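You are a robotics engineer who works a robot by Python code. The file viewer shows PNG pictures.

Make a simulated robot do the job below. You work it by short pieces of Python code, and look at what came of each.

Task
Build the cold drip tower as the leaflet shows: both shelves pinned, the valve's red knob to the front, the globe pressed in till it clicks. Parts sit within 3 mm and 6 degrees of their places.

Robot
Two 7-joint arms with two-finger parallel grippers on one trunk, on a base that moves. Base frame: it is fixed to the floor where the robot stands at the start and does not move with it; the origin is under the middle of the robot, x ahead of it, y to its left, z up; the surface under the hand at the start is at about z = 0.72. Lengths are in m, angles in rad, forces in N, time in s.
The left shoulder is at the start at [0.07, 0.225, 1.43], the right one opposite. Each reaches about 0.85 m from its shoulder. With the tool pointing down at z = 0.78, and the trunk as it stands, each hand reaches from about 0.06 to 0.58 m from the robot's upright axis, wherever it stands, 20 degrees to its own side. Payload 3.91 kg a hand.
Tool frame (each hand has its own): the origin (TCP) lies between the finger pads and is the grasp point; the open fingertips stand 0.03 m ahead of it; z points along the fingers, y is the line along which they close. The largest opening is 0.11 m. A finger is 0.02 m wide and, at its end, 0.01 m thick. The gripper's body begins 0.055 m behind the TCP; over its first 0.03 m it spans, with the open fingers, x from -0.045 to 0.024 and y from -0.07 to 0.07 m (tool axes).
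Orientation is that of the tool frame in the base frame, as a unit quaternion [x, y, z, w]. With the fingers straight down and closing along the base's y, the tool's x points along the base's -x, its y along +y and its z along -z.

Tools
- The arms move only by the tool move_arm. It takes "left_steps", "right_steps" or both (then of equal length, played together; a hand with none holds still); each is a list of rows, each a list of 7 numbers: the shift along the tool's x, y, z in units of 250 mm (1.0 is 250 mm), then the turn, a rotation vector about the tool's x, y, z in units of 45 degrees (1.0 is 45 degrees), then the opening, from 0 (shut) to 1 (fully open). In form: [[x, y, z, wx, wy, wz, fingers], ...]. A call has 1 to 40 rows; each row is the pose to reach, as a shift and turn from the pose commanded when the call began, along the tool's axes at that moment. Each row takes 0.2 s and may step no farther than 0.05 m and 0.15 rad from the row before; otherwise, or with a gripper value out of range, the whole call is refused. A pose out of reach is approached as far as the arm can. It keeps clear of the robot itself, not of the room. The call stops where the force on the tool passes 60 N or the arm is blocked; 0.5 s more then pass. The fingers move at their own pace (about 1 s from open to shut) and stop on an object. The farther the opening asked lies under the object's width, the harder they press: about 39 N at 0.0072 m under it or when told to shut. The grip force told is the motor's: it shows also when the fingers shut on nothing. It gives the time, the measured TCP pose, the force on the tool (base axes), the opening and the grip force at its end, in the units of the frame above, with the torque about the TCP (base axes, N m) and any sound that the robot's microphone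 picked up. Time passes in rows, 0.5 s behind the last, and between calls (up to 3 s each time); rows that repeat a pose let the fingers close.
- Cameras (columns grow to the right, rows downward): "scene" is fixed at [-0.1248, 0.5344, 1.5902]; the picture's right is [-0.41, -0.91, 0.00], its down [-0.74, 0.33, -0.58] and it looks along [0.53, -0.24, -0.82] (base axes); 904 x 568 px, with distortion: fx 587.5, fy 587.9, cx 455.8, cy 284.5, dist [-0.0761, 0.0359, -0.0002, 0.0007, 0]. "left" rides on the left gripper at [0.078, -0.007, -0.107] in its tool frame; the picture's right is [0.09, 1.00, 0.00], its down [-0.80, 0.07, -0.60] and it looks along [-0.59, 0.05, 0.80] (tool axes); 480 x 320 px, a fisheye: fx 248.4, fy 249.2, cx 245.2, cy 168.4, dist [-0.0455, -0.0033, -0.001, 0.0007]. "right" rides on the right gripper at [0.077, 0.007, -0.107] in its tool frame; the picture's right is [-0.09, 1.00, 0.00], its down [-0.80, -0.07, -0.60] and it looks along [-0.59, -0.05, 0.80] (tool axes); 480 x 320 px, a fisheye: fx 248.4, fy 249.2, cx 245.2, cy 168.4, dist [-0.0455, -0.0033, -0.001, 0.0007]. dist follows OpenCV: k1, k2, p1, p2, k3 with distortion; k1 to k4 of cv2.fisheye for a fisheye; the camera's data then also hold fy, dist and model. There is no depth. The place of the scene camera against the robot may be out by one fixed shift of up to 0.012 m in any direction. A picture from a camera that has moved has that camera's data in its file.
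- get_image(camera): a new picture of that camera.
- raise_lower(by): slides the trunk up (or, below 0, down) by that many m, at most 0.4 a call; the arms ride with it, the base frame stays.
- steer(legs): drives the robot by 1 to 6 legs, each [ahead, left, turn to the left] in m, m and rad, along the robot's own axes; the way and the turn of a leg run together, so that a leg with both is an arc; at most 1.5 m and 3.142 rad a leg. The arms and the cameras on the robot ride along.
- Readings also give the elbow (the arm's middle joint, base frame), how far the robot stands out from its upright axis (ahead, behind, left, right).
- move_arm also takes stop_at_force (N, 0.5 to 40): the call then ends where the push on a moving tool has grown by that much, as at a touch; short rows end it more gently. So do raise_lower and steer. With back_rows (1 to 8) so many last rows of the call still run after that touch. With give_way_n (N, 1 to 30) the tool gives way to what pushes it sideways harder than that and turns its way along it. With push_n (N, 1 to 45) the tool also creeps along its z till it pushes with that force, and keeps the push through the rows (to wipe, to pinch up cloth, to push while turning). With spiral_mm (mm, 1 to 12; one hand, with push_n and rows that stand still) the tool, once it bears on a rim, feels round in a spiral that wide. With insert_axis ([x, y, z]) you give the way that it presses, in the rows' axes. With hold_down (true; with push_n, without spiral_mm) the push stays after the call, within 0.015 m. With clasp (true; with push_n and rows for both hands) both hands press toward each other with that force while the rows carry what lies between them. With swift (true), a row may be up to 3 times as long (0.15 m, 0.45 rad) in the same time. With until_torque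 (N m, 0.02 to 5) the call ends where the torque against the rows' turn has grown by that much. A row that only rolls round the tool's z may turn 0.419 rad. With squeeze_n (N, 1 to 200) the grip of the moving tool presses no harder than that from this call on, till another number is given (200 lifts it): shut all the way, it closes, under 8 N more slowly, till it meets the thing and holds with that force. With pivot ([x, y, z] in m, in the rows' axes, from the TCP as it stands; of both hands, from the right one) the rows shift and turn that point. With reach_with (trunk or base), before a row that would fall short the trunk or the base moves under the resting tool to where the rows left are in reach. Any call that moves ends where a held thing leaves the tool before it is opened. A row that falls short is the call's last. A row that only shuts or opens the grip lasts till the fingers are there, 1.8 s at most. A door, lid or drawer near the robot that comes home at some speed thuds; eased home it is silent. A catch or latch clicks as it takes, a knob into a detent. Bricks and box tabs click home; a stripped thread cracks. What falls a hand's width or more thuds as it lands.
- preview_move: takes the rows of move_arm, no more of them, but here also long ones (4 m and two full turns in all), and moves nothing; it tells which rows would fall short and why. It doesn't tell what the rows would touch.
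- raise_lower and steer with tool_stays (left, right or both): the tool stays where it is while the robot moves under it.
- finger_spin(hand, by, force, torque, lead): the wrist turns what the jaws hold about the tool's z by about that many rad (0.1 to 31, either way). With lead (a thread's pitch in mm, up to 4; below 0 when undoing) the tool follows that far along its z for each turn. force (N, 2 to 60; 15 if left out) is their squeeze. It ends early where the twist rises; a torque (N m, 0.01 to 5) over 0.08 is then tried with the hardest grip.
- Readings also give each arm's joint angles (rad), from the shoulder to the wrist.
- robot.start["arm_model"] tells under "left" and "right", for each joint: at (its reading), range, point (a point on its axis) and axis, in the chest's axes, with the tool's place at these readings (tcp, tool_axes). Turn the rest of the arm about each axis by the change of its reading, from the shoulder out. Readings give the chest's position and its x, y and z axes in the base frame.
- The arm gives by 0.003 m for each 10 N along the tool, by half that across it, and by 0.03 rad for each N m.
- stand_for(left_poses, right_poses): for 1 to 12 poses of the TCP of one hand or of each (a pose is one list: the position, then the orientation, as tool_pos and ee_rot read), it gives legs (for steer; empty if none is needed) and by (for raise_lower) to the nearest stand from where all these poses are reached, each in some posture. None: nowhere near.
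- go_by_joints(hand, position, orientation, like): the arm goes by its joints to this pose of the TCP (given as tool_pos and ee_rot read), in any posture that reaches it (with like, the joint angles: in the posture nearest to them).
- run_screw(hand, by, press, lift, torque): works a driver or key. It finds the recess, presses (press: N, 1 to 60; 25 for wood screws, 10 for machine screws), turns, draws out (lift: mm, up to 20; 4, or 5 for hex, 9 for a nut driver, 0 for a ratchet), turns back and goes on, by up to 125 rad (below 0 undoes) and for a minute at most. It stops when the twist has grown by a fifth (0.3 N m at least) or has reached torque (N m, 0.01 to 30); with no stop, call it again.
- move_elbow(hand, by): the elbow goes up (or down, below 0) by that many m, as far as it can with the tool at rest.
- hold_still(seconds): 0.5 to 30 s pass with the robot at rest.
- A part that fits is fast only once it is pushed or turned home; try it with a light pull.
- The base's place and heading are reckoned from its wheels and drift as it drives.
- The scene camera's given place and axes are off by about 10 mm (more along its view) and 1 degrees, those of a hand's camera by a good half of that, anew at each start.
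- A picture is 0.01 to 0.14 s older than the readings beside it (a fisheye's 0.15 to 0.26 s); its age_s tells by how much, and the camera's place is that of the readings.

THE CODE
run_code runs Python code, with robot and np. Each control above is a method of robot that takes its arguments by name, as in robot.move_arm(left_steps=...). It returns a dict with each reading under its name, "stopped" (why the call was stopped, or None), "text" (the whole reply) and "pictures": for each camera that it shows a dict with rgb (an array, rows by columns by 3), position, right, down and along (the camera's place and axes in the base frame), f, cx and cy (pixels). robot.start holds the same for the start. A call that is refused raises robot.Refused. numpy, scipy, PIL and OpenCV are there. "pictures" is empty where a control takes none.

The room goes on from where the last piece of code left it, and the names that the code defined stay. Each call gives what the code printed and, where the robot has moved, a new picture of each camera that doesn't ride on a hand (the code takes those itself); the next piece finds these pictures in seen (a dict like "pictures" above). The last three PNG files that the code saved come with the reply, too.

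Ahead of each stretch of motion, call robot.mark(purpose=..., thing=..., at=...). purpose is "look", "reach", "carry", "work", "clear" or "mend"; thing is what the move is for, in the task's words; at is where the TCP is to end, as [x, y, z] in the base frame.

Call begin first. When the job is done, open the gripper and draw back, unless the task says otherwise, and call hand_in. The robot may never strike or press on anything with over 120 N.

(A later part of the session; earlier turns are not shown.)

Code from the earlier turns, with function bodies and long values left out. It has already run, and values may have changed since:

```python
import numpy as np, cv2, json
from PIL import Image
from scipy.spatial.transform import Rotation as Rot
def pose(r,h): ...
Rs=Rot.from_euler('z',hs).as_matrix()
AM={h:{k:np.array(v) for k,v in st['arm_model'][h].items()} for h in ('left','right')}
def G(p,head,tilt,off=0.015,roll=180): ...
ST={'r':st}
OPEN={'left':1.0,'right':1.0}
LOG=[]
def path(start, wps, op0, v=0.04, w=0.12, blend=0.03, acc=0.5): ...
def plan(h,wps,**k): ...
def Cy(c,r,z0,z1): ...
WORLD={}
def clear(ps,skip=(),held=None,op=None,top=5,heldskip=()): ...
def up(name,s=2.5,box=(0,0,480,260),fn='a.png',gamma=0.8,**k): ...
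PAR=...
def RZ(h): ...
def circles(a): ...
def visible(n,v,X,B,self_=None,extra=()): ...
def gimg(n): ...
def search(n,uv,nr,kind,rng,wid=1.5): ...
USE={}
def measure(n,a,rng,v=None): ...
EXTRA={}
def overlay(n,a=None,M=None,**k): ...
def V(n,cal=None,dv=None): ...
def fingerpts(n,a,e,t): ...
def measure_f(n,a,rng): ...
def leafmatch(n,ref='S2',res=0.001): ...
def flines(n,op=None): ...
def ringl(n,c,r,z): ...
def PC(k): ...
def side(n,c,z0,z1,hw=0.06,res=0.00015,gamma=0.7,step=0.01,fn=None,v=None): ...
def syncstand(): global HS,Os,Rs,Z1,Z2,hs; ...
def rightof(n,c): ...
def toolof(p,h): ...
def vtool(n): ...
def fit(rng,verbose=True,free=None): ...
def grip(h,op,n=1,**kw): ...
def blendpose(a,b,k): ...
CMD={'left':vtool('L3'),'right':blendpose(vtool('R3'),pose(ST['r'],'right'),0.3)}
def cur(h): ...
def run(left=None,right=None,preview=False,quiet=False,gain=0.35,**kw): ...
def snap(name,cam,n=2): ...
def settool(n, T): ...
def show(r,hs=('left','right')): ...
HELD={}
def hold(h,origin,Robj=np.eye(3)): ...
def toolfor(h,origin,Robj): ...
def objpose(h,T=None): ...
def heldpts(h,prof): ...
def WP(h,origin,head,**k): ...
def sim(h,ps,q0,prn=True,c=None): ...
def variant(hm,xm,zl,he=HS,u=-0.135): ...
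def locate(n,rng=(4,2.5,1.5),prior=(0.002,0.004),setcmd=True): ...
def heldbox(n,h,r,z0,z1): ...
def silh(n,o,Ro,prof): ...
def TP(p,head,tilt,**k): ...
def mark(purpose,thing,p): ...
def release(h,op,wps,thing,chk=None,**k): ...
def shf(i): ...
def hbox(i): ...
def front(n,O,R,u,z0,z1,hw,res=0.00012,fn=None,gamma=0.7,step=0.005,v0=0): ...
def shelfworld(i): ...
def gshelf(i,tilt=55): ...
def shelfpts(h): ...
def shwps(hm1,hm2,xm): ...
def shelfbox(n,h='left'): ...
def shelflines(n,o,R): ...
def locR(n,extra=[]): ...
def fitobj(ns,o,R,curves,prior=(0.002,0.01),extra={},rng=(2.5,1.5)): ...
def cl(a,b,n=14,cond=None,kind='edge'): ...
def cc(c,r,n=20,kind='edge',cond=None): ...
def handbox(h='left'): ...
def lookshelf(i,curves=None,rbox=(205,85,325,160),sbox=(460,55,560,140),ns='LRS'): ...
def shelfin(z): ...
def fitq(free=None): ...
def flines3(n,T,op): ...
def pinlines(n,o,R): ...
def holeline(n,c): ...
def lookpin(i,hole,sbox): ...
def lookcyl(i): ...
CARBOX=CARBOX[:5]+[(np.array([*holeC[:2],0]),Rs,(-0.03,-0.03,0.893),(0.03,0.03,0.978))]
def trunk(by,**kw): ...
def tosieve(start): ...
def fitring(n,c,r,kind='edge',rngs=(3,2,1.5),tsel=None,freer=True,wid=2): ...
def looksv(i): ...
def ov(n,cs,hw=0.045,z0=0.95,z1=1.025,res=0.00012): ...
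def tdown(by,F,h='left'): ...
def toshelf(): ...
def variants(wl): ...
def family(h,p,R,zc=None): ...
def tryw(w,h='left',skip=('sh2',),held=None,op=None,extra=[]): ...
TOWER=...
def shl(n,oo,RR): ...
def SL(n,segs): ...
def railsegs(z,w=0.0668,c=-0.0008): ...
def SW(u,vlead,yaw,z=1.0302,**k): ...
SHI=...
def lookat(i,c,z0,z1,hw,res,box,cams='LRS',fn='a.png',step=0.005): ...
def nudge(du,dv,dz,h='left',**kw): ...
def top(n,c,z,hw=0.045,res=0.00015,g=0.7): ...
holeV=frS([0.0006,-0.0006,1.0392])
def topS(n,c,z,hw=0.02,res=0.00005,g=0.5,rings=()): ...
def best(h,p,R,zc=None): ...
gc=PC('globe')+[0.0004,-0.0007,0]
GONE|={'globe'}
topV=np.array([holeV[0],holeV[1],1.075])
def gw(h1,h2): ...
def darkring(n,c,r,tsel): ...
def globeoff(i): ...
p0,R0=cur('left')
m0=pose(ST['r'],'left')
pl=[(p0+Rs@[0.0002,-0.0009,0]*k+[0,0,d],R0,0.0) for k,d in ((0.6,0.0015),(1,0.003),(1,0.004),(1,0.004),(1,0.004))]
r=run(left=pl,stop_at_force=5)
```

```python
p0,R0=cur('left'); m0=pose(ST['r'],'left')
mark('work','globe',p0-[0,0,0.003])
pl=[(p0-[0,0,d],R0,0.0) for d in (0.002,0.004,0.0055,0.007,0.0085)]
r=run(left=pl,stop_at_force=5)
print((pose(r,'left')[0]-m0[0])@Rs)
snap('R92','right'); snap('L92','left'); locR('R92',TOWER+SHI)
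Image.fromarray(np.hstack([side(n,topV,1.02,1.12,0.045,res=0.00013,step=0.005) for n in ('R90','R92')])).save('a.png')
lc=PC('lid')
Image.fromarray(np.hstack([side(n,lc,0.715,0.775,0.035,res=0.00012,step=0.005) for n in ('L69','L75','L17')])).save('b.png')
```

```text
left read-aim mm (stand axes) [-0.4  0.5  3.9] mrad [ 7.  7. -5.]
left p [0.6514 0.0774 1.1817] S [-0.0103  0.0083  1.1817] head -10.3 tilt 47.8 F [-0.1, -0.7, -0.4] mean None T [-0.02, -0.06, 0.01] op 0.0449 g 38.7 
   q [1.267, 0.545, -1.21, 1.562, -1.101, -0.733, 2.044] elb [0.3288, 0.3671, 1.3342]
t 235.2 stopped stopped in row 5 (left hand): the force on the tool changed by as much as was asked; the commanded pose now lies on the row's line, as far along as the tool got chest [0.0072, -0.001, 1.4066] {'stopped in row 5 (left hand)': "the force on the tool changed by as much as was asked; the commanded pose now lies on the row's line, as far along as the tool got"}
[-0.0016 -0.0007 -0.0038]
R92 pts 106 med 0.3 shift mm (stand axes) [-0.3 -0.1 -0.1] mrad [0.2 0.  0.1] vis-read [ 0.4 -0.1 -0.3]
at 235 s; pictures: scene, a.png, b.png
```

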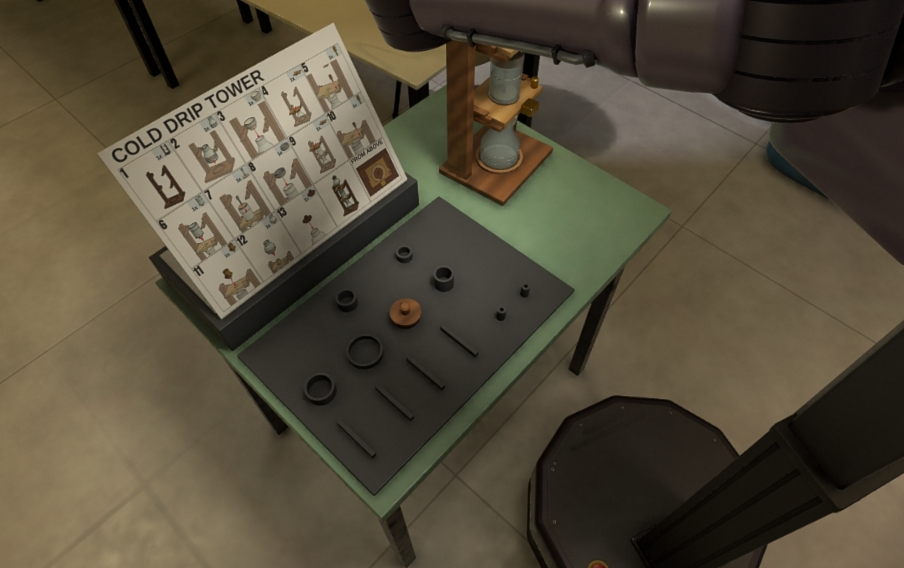

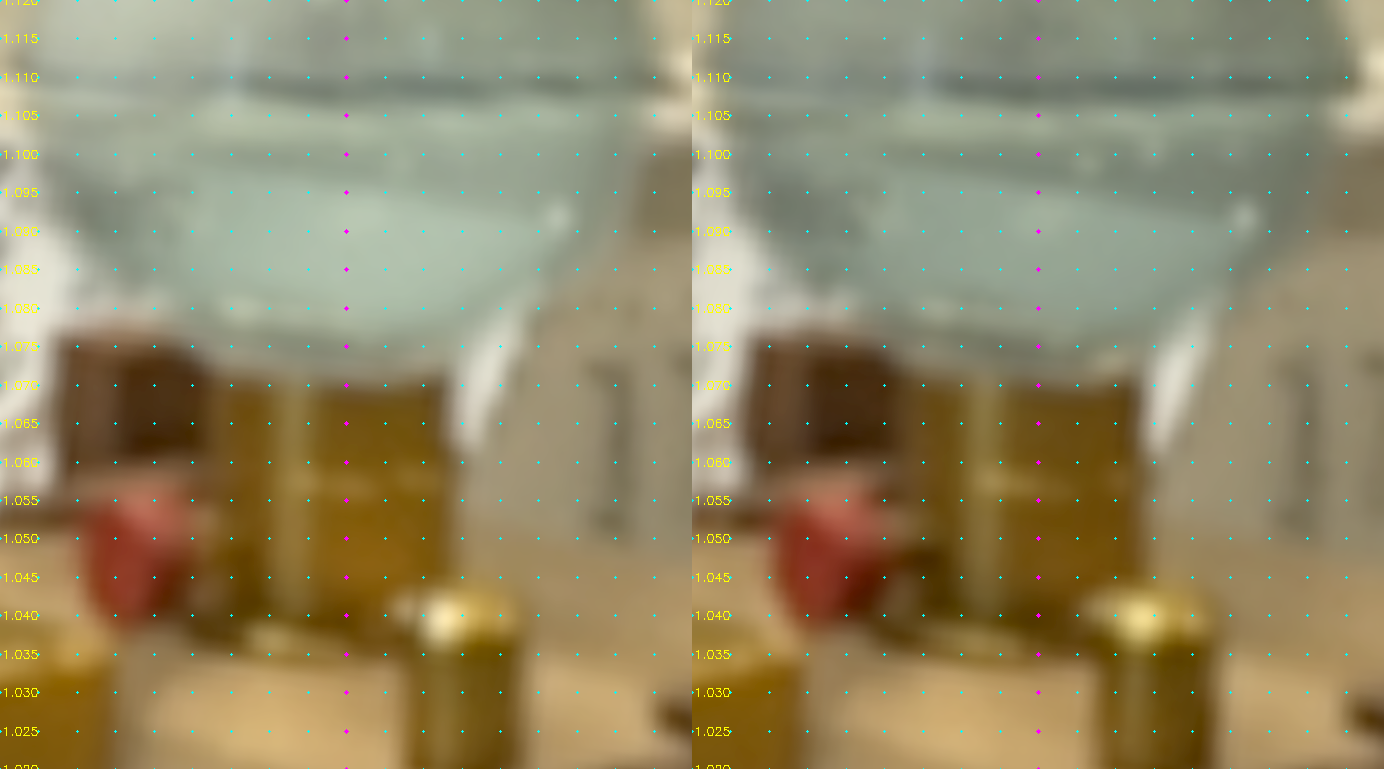

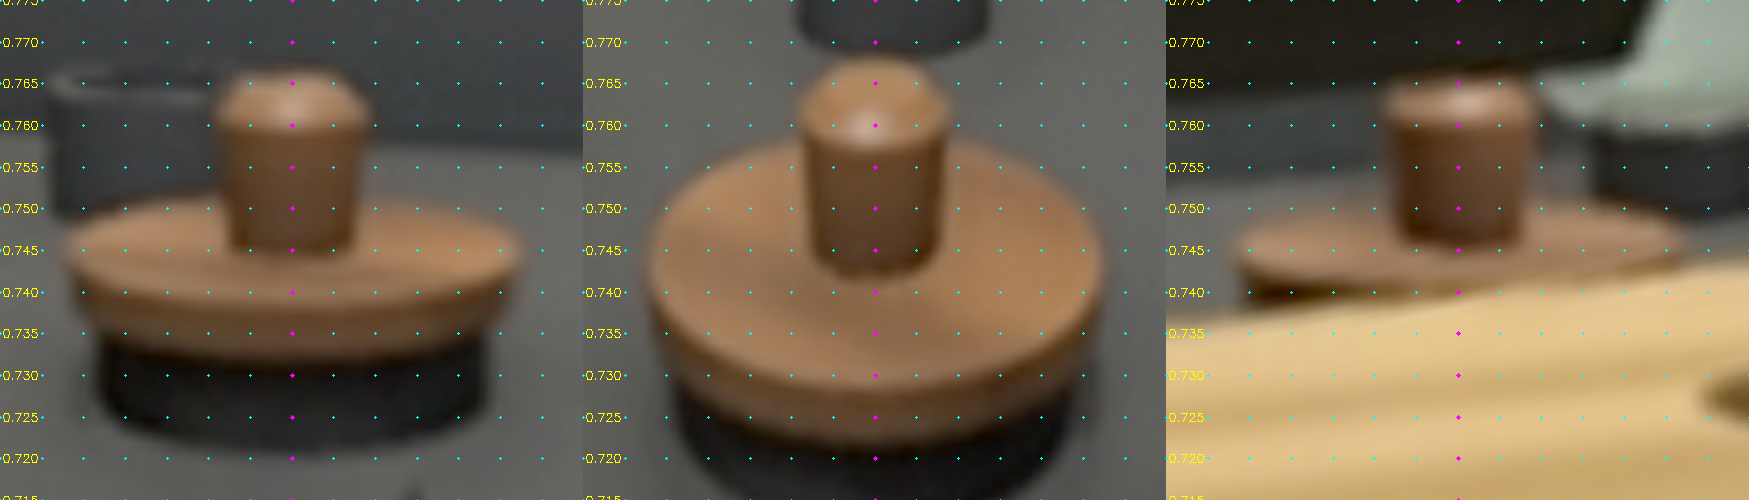

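```python
WORLD['globe']=[Cy(gc,0.015,0.726,0.743)]; WORLD['globeIn']=[Cy(holeV,0.0225,1.15,1.174),Cy(holeV,0.037,1.085,1.147),Cy(holeV,0.044,1.10,1.125)]
HL=0; lg=np.array([lc[0],lc[1],0.7635]); gL,gLR=G(lg,HL,45,off=0.021); preL=gL-0.04*gLR[:,2]+[0,0,0.004]
p0,R0=cur('left')
Wl=[dict(p=p0-0.05*R0[:,2]+[0,0,0.0],b=0.03),TP([0.52,0.19,1.16],-12,47,b=0.08,op=0.5),TP([0.36,0.38,0.88],HL,45,b=0.07,op=0.33),dict(p=preL,R=gLR)]
OPEN['left']=0.62; pl=tryw(Wl,skip=(),extra=[(gL,gLR,0.33)]); pv=run(left=pl,preview=True); OPEN['left']=0.0
clear([(gL,gLR,0.33)],top=5)
topG=np.array([holeV[0],holeV[1],1.173])
qe=sim('left',pl+[(gL,gLR,0.33)],ST['r']['left_joint angles'],prn=False)[-1][0]
for hh in (-10,-15):
    gS=G(topG+[0,0,0.045],hh,45,off=0.021)
    pl2=path((gL,gLR),[dict(p=gL+[0,0,0.09]),TP([0.50,0.22,1.15],-15,45,b=0.08),dict(p=gS[0]+[0,0,0.02],R=gS[1]),dict(p=gS[0])],0)
    o=sim('left',pl2,qe,prn=False); Q=np.array([x[0] for x in o]); rng=AM['left']['range']; print(np.minimum(Q.min(0)-rng[:,0],rng[:,1]-Q.max(0)).round(2),Q[-1].round(2))
```

```text
18 margin [1.44 0.96 0.89 0.3  0.22 1.28 0.82] err 0.0001 end [ 0.28  1.13 -1.68  1.45  0.63 -0.28  1.43] elb [0.111 0.484 1.267]
clear: fing/globeIn 11@0, fing/lid 33@17, fing/feet2 44@17, fing/table 57@17
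18 rows: every row is in reach
clear: fing/lid 4@0, fing/table 25@0, body/feet2 34@0, fing/feet2 36@0, fing/oring 42@0
[1.47 0.94 0.91 0.29 0.23 1.28 0.87] [ 1.32  0.55 -1.15  1.59 -1.18 -0.73  2.1 ]
[1.47 0.98 0.91 0.29 0.29 1.35 0.96] [ 1.31  0.59 -1.14  1.6  -1.13 -0.66  1.99]
at 235 s; pictures: scene
```

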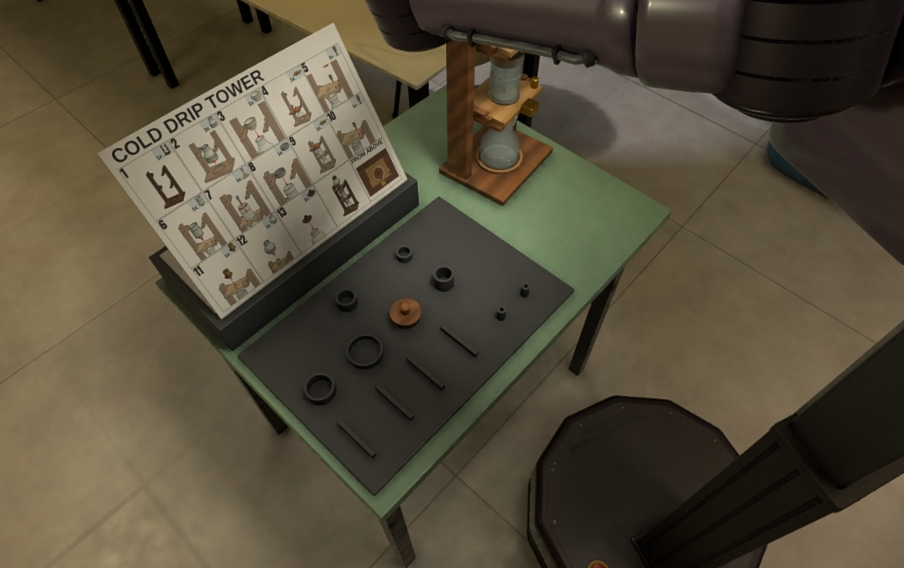

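```python
mark('clear','globe',Wl[0]['p']); grip('left',0.62)
mark('reach','lid',gL)
r=run(left=plan('left',Wl))
snap('L93','left'); snap('R93','right'); snap('S93','scene')
USE['L93']=set(GONE); EXTRA['L93']=CARBOX; q=locate('L93'); print('to grasp (tool)',(gL-cur('left')[0])@gLR, Rot.from_matrix(gLR@cur('left')[1].T).as_rotvec())
up('L93',s=3,fn='a.png',pts=q)
locR('R93',TOWER+SHI)
Image.fromarray(np.hstack([side('R93',topV,1.02,1.2,0.05,res=0.0002,step=0.01),side('S93',topV,1.0,1.18,0.05,res=0.0002,step=0.01)])).save('c.png')
```

```text
left p [0.6507 0.0781 1.1808] S [-0.0105  0.0092  1.1808] head -10.3 tilt 47.8 F [-0.9, 0.6, 0.2] mean [0.42, 0.08, 0.39] T [-0.03, 0.02, 0.0] op 0.068 g 0.1 
   q [1.265, 0.545, -1.211, 1.562, -1.098, -0.735, 2.042] elb [0.3275, 0.3638, 1.3333]
t 236.0 stopped None chest [0.0073, -0.0009, 1.4066] {}
left read-aim mm (stand axes) [-2.1  0.9 -2. ] mrad [ 1. -1.  3.]
left p [0.3445 0.3941 0.8086] S [-0.1229  0.4347  0.8086] head 0.2 tilt 45.0 F [0.2, 0.7, 0.5] mean None T [0.02, -0.01, 0.03] op 0.0358 g 0.1 
   q [0.278, 1.129, -1.681, 1.459, 0.642, -0.295, 1.415] elb [0.1079, 0.4869, 1.2663]
t 241.0 stopped None chest [0.0047, -0.0, 1.4062] {}
L93 pts 179 med 0.22 shift mm (stand axes) [-0.7  1.5 -1.4] mrad [-3.3  1.1  2.5] vis-read [ 0.6  1.4 -0.3]
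to grasp (tool) [-0.0005 -0.0013  0.0429] [ 0.003   0.0009 -0.0037]
R93 pts 99 med 0.25 shift mm (stand axes) [-1.1  0.1  0.2] mrad [ 1.  -1.9  0.6] vis-read [-1.5 -1.4 -0.3]
at 241 s; pictures: scene, a.png, c.png
```

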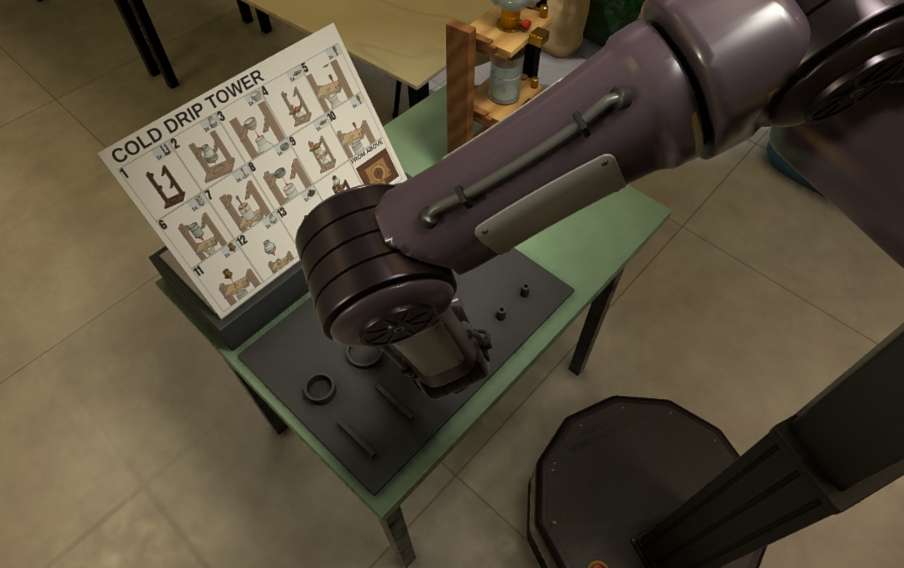

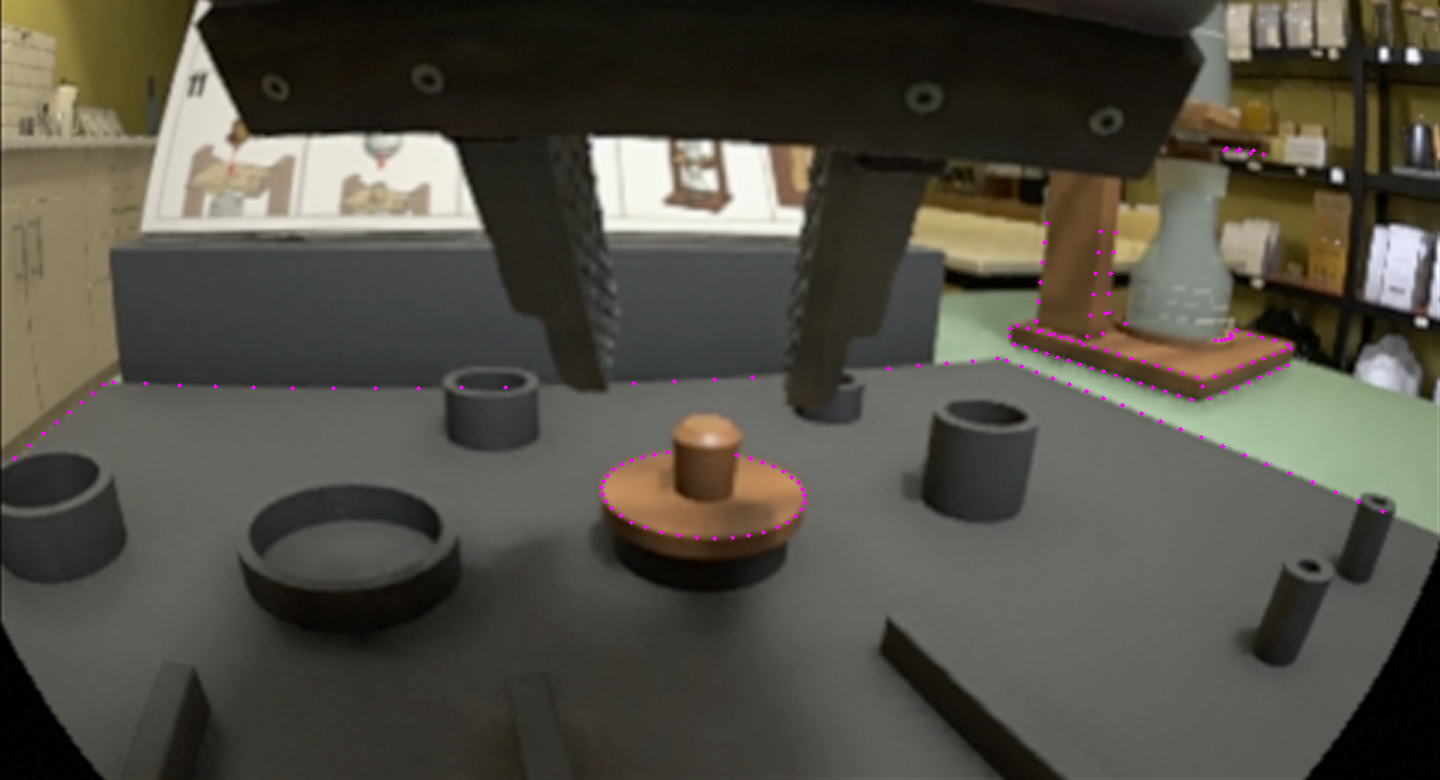

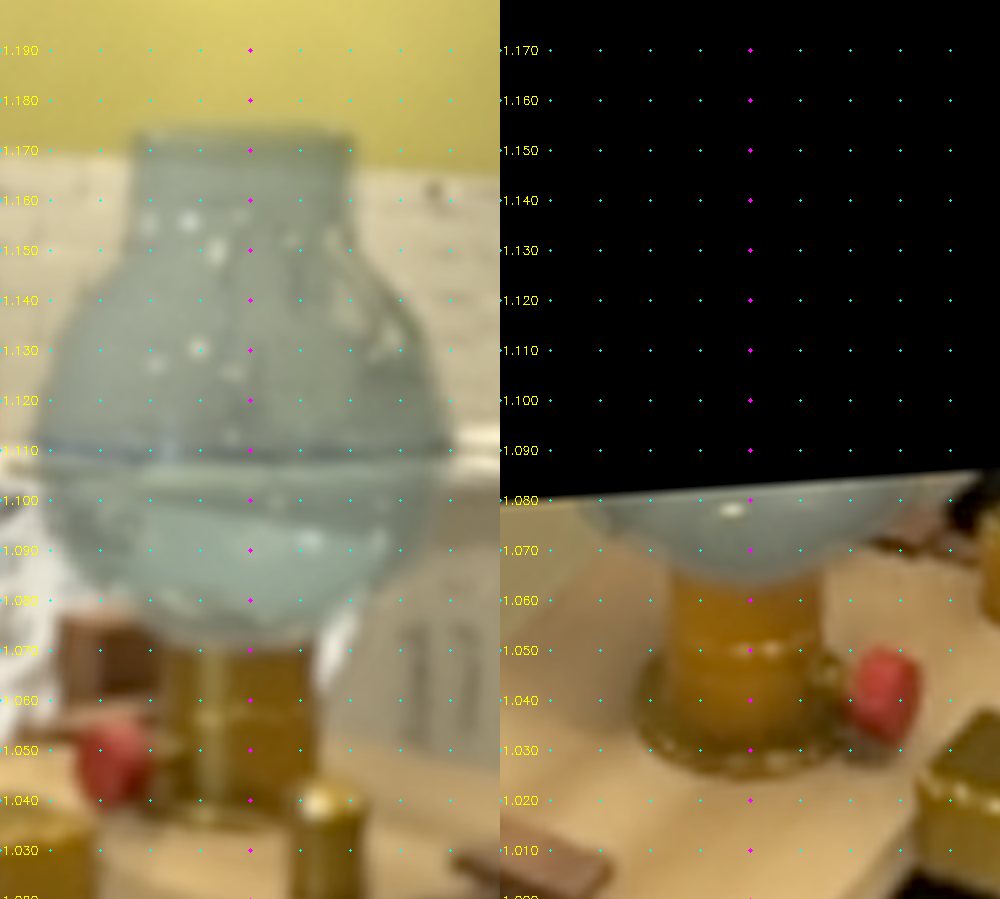

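```python
pl=plan('left',[dict(p=gL-0.014*gLR[:,2]+[0,0,0.001],R=gLR,b=0.01),dict(p=gL+[0,0,0.0005],R=gLR,v=0.02)])
r=run(left=pl)
snap('L94','left'); USE['L94']=set(GONE); EXTRA['L94']=CARBOX; q=locate('L94'); print('to grasp (tool)',(gL-cur('left')[0])@gLR, Rot.from_matrix(gLR@cur('left')[1].T).as_rotvec())
side('L94',lc,0.715,0.785,0.04,res=0.0001,step=0.005,fn='b.png')
```

```text
left read-aim mm (stand axes) [-0.2 -2.8  3.7] mrad [-0. -0. -0.]
left p [0.3763 0.3918 0.7825] S [-0.0963  0.4171  0.7825] head 0.0 tilt 45.0 F [0.2, -0.2, 0.6] mean None T [0.02, 0.0, 0.01] op 0.0358 g 0.0 
   q [0.3, 1.016, -1.644, 1.293, 0.571, -0.257, 1.456] elb [0.1208, 0.4687, 1.2401]
t 242.1 stopped None chest [0.0047, -0.0, 1.4062] {}
L94 pts 161 med 0.27 shift mm (stand axes) [ 0.1 -0.5  0.4] mrad [-3.2  0.4  4.5] vis-read [ 0.1  1.3 -1.7]
to grasp (tool) [0.0022 0.0014 0.0012] [ 0.003   0.0013 -0.005 ]
at 242 s; pictures: scene, b.png
```

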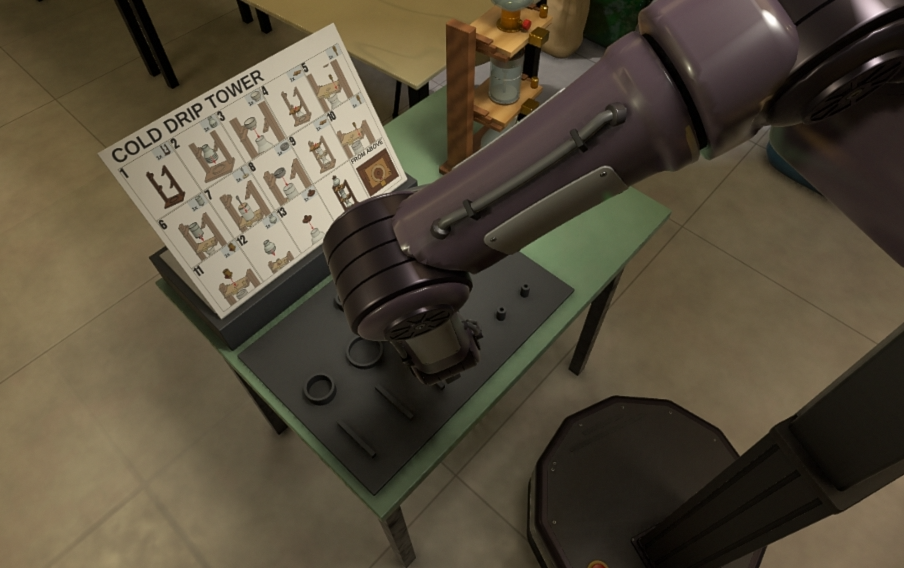

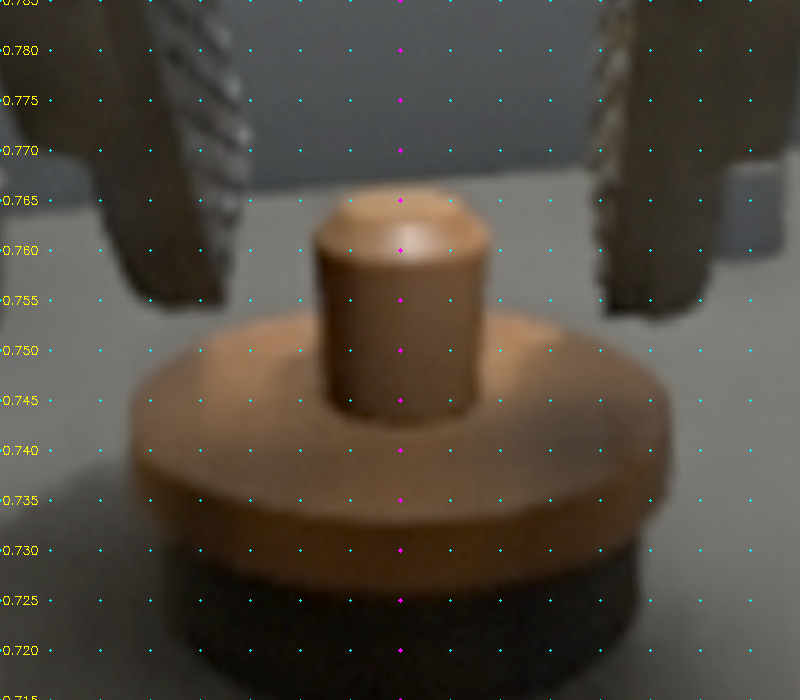

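```python
p,R=cur('left'); tp=p+R@[0.0,0.0011,0.0]+[0,0,-0.003]
r=run(left=[(tp,R,0.33),(tp,R,0.0)],squeeze_n=25)
snap('L95','left'); USE['L95']=set(GONE)|{'lid'}; EXTRA['L95']=CARBOX; q=locate('L95')
side('L95',lc,0.715,0.785,0.04,res=0.0001,step=0.005,fn='b.png')
c_,_=fitring('L95',lc,PAR['lidr'],tsel=lambda t:np.cos(t-np.pi)>-0.5,freer=False)
CMD['left']=(cur('left')[0],blendpose(cur('left'),pose(ST['r'],'left'),0.5)[1])
hold('left',np.array([c_[0],c_[1],0.7385])); print(HELD['left'][0])
GONE|={'lid'}
topG=np.array([holeV[0],holeV[1],1.1735])+Rs@[-0.0005,0.001,0]
HP=heldpts('left',[(0.0195,-0.011,0),(0.027,0,0.008),(0.009,0.008,0.027)]); p0=cur('left')[0]
pl=tryw([dict(p=p0+[0,0,0.02],b=0.0,v=0.015),dict(p=p0+[0,-0.005,0.10],b=0.05),WP('left',[0.51,0.22,1.15],-15,b=0.08),WP('left',topG+[-0.035,0.025,0.045],-12,b=0.03),WP('left',topG+[0,0,0.034],-12,b=0.012),WP('left',topG+[0,0,0.019],-12,v=0.02)],skip=('lid',),held=HP,op=0.018)
pv=run(left=pl,preview=True)
```

```text
left read-aim mm (stand axes) [0.9 0.8 1.6] mrad [ 6. -5. -1.]
left p [0.3762 0.3952 0.7794] S [-0.0947  0.4201  0.7794] head 0.5 tilt 44.8 F [1.3, 0.5, 2.1] mean None T [-0.04, -0.03, -0.02] op 0.0162 g 22.8 
   q [0.297, 1.007, -1.641, 1.278, 0.571, -0.253, 1.457] elb [0.1221, 0.4683, 1.2387]
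t 243.4 stopped None chest [0.0048, -0.0001, 1.4062] {}
L95 pts 133 med 0.21 shift mm (stand axes) [-1.5  1.1 -0.6] mrad [-1.6 -0.2  0.4] vis-read [-1.9  0.7 -1.5]
L95 ring [0.3885 0.3949 0.0268] S [-0.0842  0.4138  0.7455] n 39 med 0.16
[ 0.0179 -0.0001  0.0379]
21 margin [1.46 0.96 0.93 0.23 0.18 1.29 0.83] err 0.0002 end [ 1.31  0.56 -1.14  1.59 -1.16 -0.71  2.04] elb [0.327 0.366 1.346]
clear: held/globeIn 8@20, held/table 14@0, held/feet2 26@0, fing/globeIn 30@20
21 rows: every row is in reach
at 243 s; pictures: scene, b.png
```

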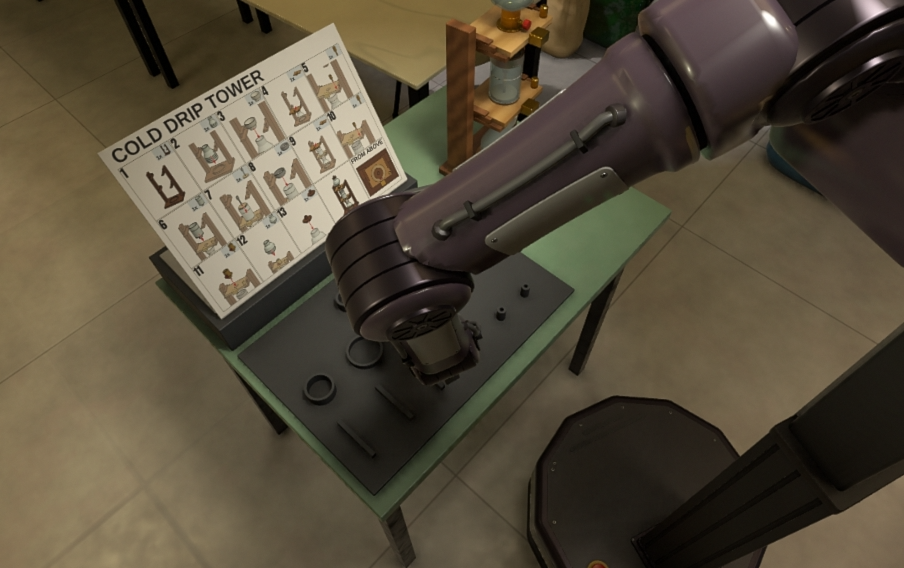

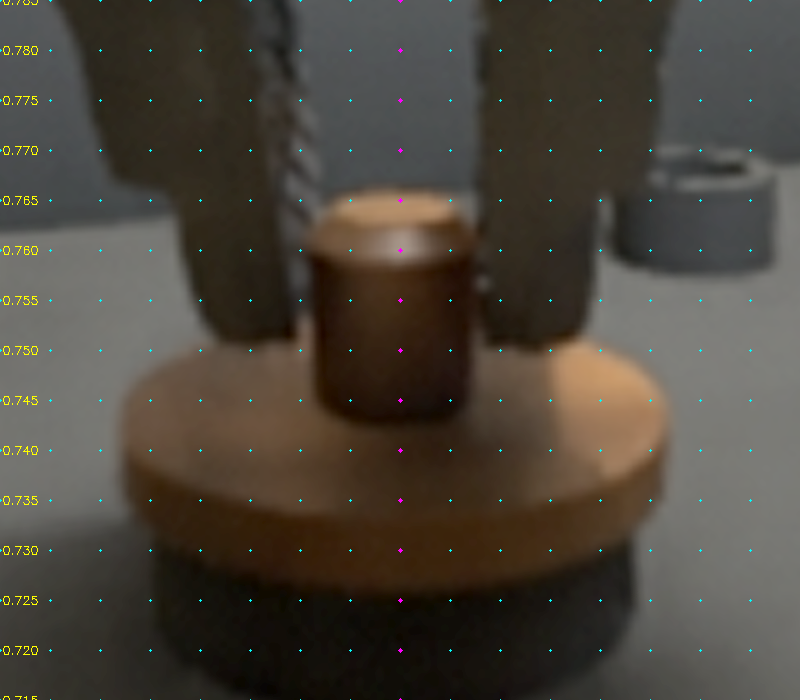

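```python
mark('carry','lid',toolfor('left',topG,RZ(np.radians(-12)))[0])
r=run(left=pl)
def looklid(i):
    L,R_='L%d'%i,'R%d'%i
    snap(L,'left'); snap(R_,'right'); locR(R_,TOWER+SHI); o,Ro=objpose('left'); print('model',((o-topG)@Rs*1000).round(1))
    Image.fromarray(np.hstack([side(n,topG,1.15,1.225,0.035,res=0.0001,step=0.005) for n in (L,R_)])).save('a.png')
    for n in (L,R_):
        d=(topG-V(n)['position']); d[2]=0; d/=np.linalg.norm(d); print(n,'picture right in stand axes',(np.array([d[1],-d[0],0])@Rs).round(2)[:2],end='; ')
looklid(96); up('L96',s=3,fn='b.png')
```

```text
left read-aim mm (stand axes) [ 0.5 -2.5 -0.2] mrad [ 6.  1. -3.]
left p [0.652  0.0766 1.2317] S [-0.0101  0.0073  1.2317] head -11.6 tilt 45.1 F [0.3, 0.7, 0.1] mean None T [-0.02, 0.01, 0.01] op 0.0162 g 22.6 
   q [1.344, 0.557, -1.18, 1.599, -1.169, -0.698, 2.082] elb [0.3307, 0.3694, 1.3551]
t 248.7 stopped None chest [0.0079, -0.0003, 1.4074] {}
R96 pts 102 med 0.27 shift mm (stand axes) [-0.5 -1.  -0.6] mrad [ 0.6 -0.2 -1.2] vis-read [-0.9 -0.1 -0.2]
model [ 0.2 -0.8 18.9]
L96 picture right in stand axes [-0.61 -0.79]; R96 picture right in stand axes [ 0.76 -0.65];
at 249 s; pictures: scene, a.png, b.png
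```

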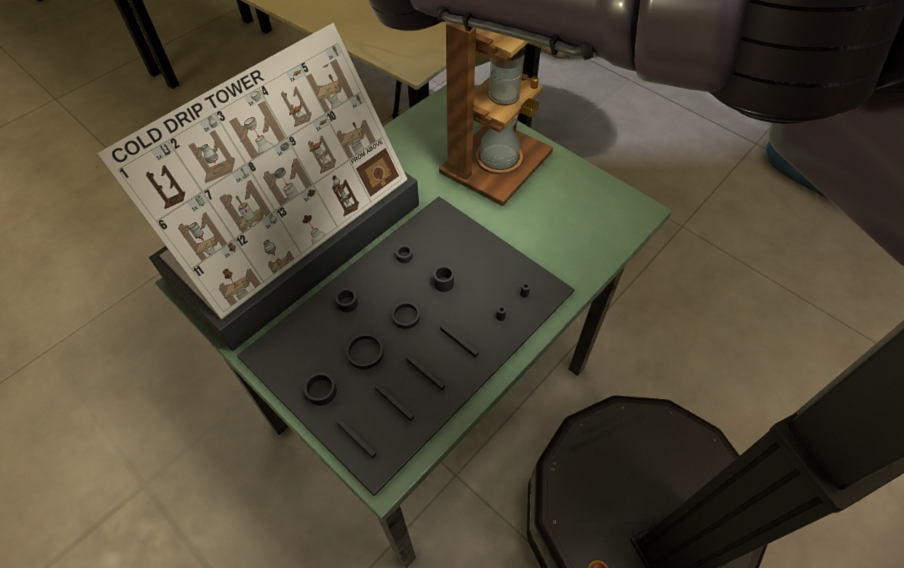

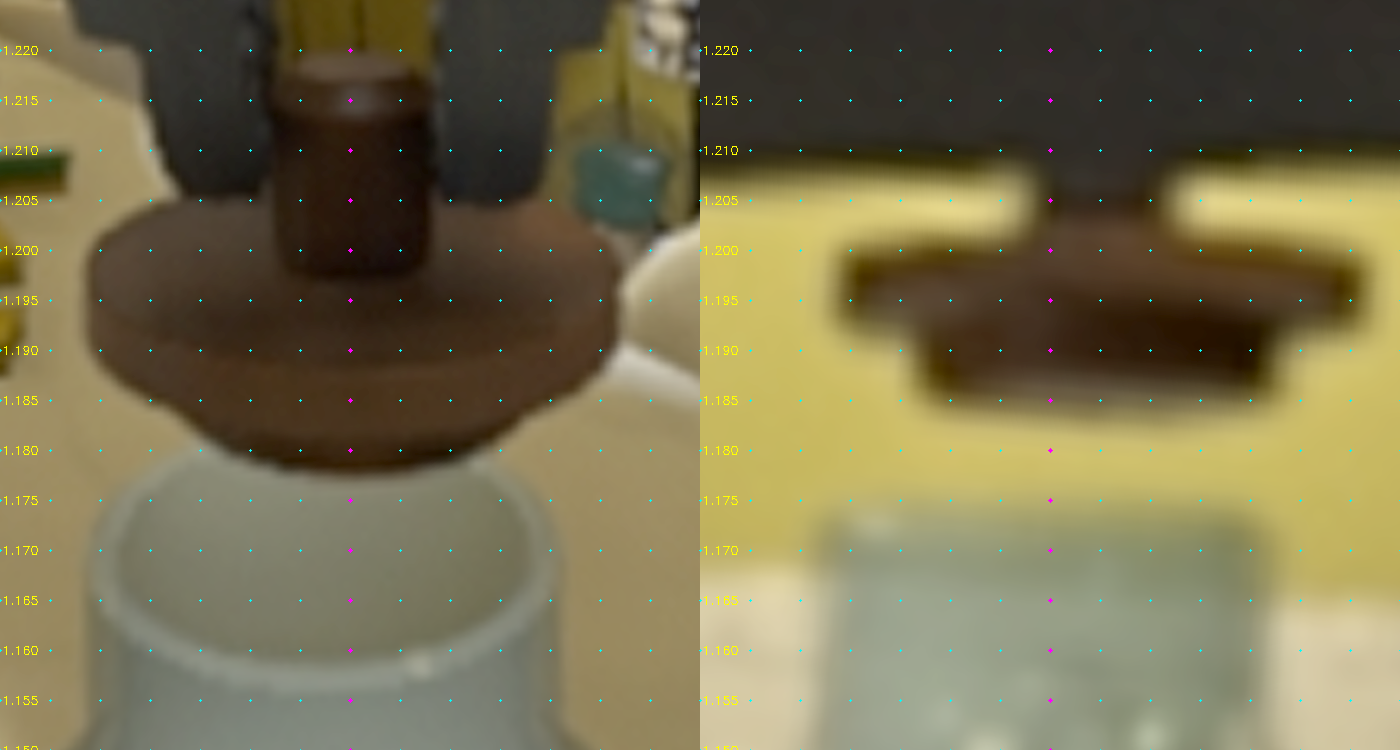

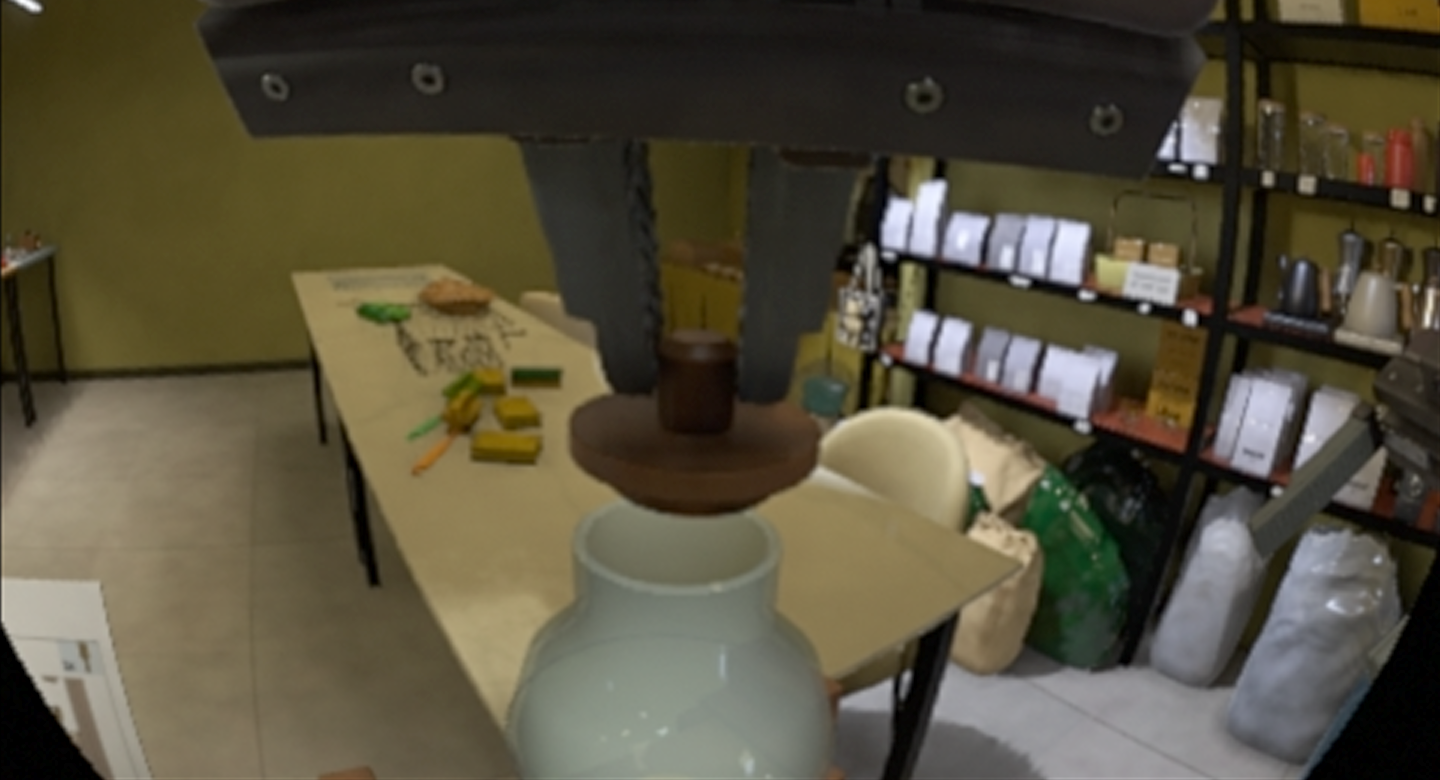

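```python
p0,R0=cur('left')
pl=plan('left',[dict(p=p0+Rs@[-0.0024,0.0049,-0.004],v=0.008,b=0.003),dict(p=p0+Rs@[-0.0024,0.0049,-0.0075],v=0.008)])
r=run(left=pl,stop_at_force=3)
looklid(97)
```

```text
left read-aim mm (stand axes) [-0.4 -2.1 -1.3] mrad [ 4.  1. -2.]
left p [0.6471 0.0789 1.223 ] S [-0.0133  0.0117  1.223 ] head -11.6 tilt 45.1 F [0.3, 0.2, 0.7] mean None T [0.0, 0.03, -0.02] op 0.0162 g 22.8 
   q [1.325, 0.574, -1.185, 1.623, -1.154, -0.707, 2.08] elb [0.3255, 0.3729, 1.3504]
t 249.8 stopped None chest [0.008, -0.0005, 1.4074] {}
R97 pts 101 med 0.23 shift mm (stand axes) [-0.6 -0.2 -0. ] mrad [ 0.6 -1.1  0.2] vis-read [-1.3  0.2  0. ]
model [-2.4  3.4 10.9]
L97 picture right in stand axes [-0.62 -0.78]; R97 picture right in stand axes [ 0.76 -0.65];
at 250 s; pictures: scene, a.png
```

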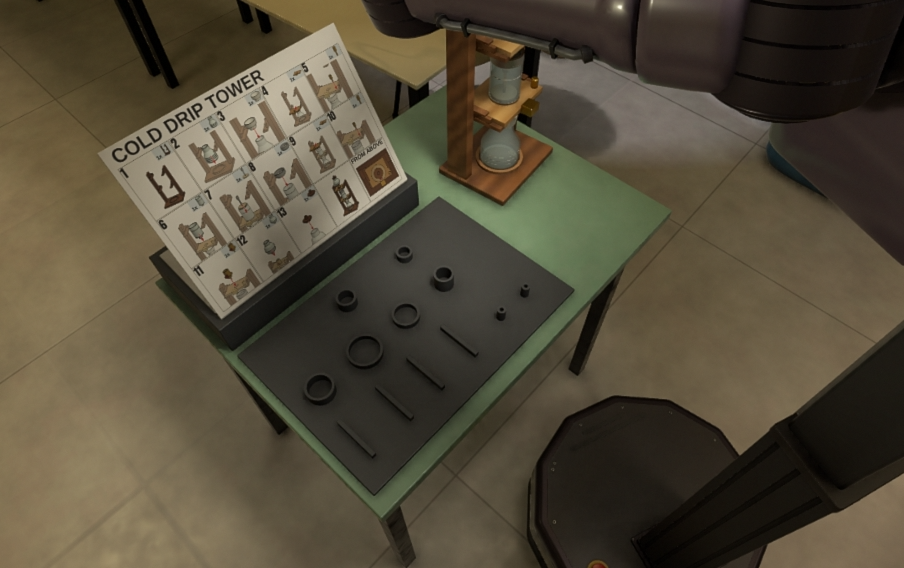

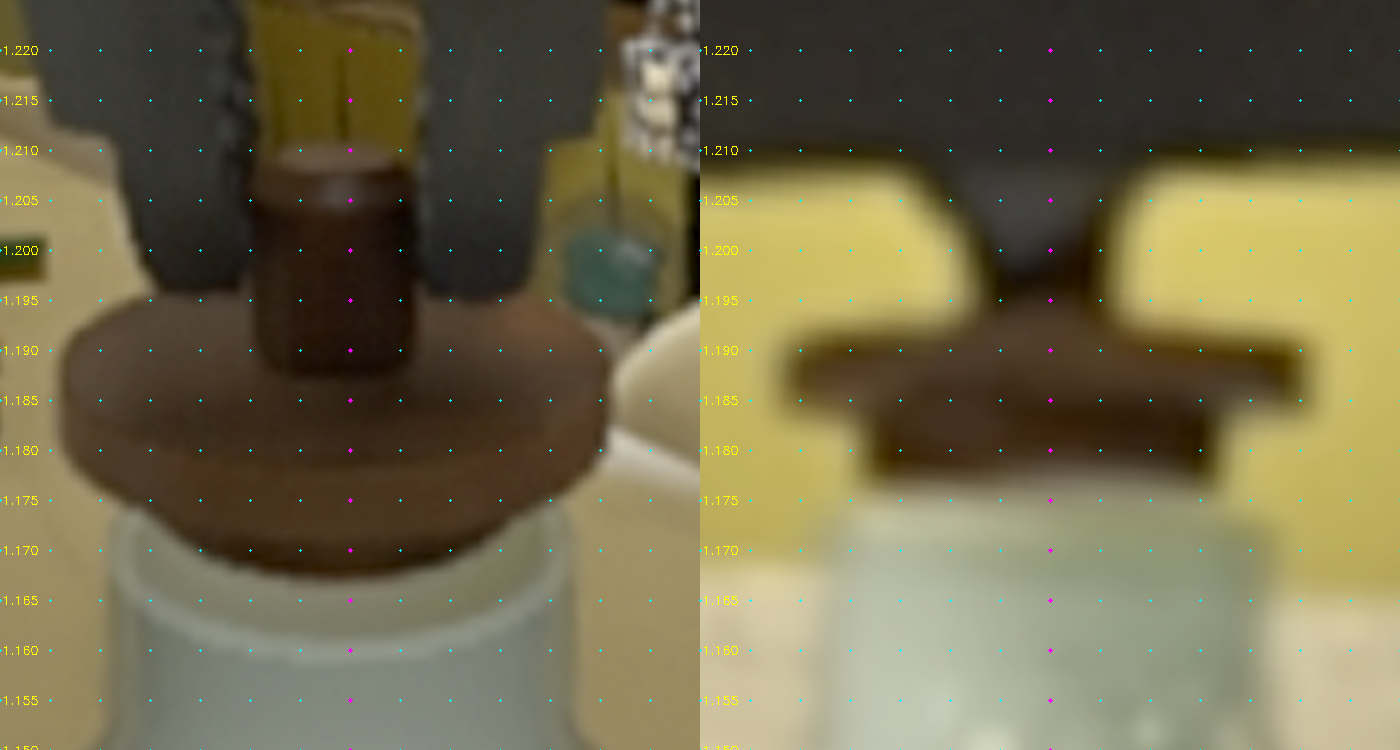

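```python
p0,R0=cur('left'); m0=pose(ST['r'],'left')
pl=[(p0+Rs@[-0.0001,-0.0005,0]-[0,0,d],R0,0.0) for d in (0.001,0.003,0.006,0.009,0.011,0.013,0.0145,0.016)]
r=run(left=pl,stop_at_force=3.5)
print((pose(r,'left')[0]-m0[0])@Rs)
looklid(98)
```

```text
left read-aim mm (stand axes) [ 0.4 -0.1  4. ] mrad [-1.  0. -0.]
left p [0.6472 0.0799 1.2119] S [-0.0127  0.0125  1.2119] head -11.7 tilt 45.0 F [0.2, -0.4, -0.2] mean None T [-0.01, 0.01, 0.01] op 0.0162 g 22.4 
   q [1.3, 0.581, -1.196, 1.63, -1.114, -0.721, 2.061] elb [0.3223, 0.3764, 1.3435]
t 252.0 stopped stopped in row 8 (left hand): the force on the tool changed by as much as was asked; the commanded pose now lies on the row's line, as far along as the tool got chest [0.008, -0.0004, 1.4073] {'stopped in row 8 (left hand)': "the force on the tool changed by as much as was asked; the commanded pose now lies on the row's line, as far along as the tool got"}
[ 0.0006  0.0008 -0.0111]
R98 pts 107 med 0.28 shift mm (stand axes) [-0.1 -0.4 -0.4] mrad [ 0.9 -0.3 -0.5] vis-read [-1.1 -0.3 -0.5]
model [-2.1  2.8 -1. ]
L98 picture right in stand axes [-0.62 -0.78]; R98 picture right in stand axes [ 0.76 -0.65];
at 252 s; pictures: scene, a.png
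```

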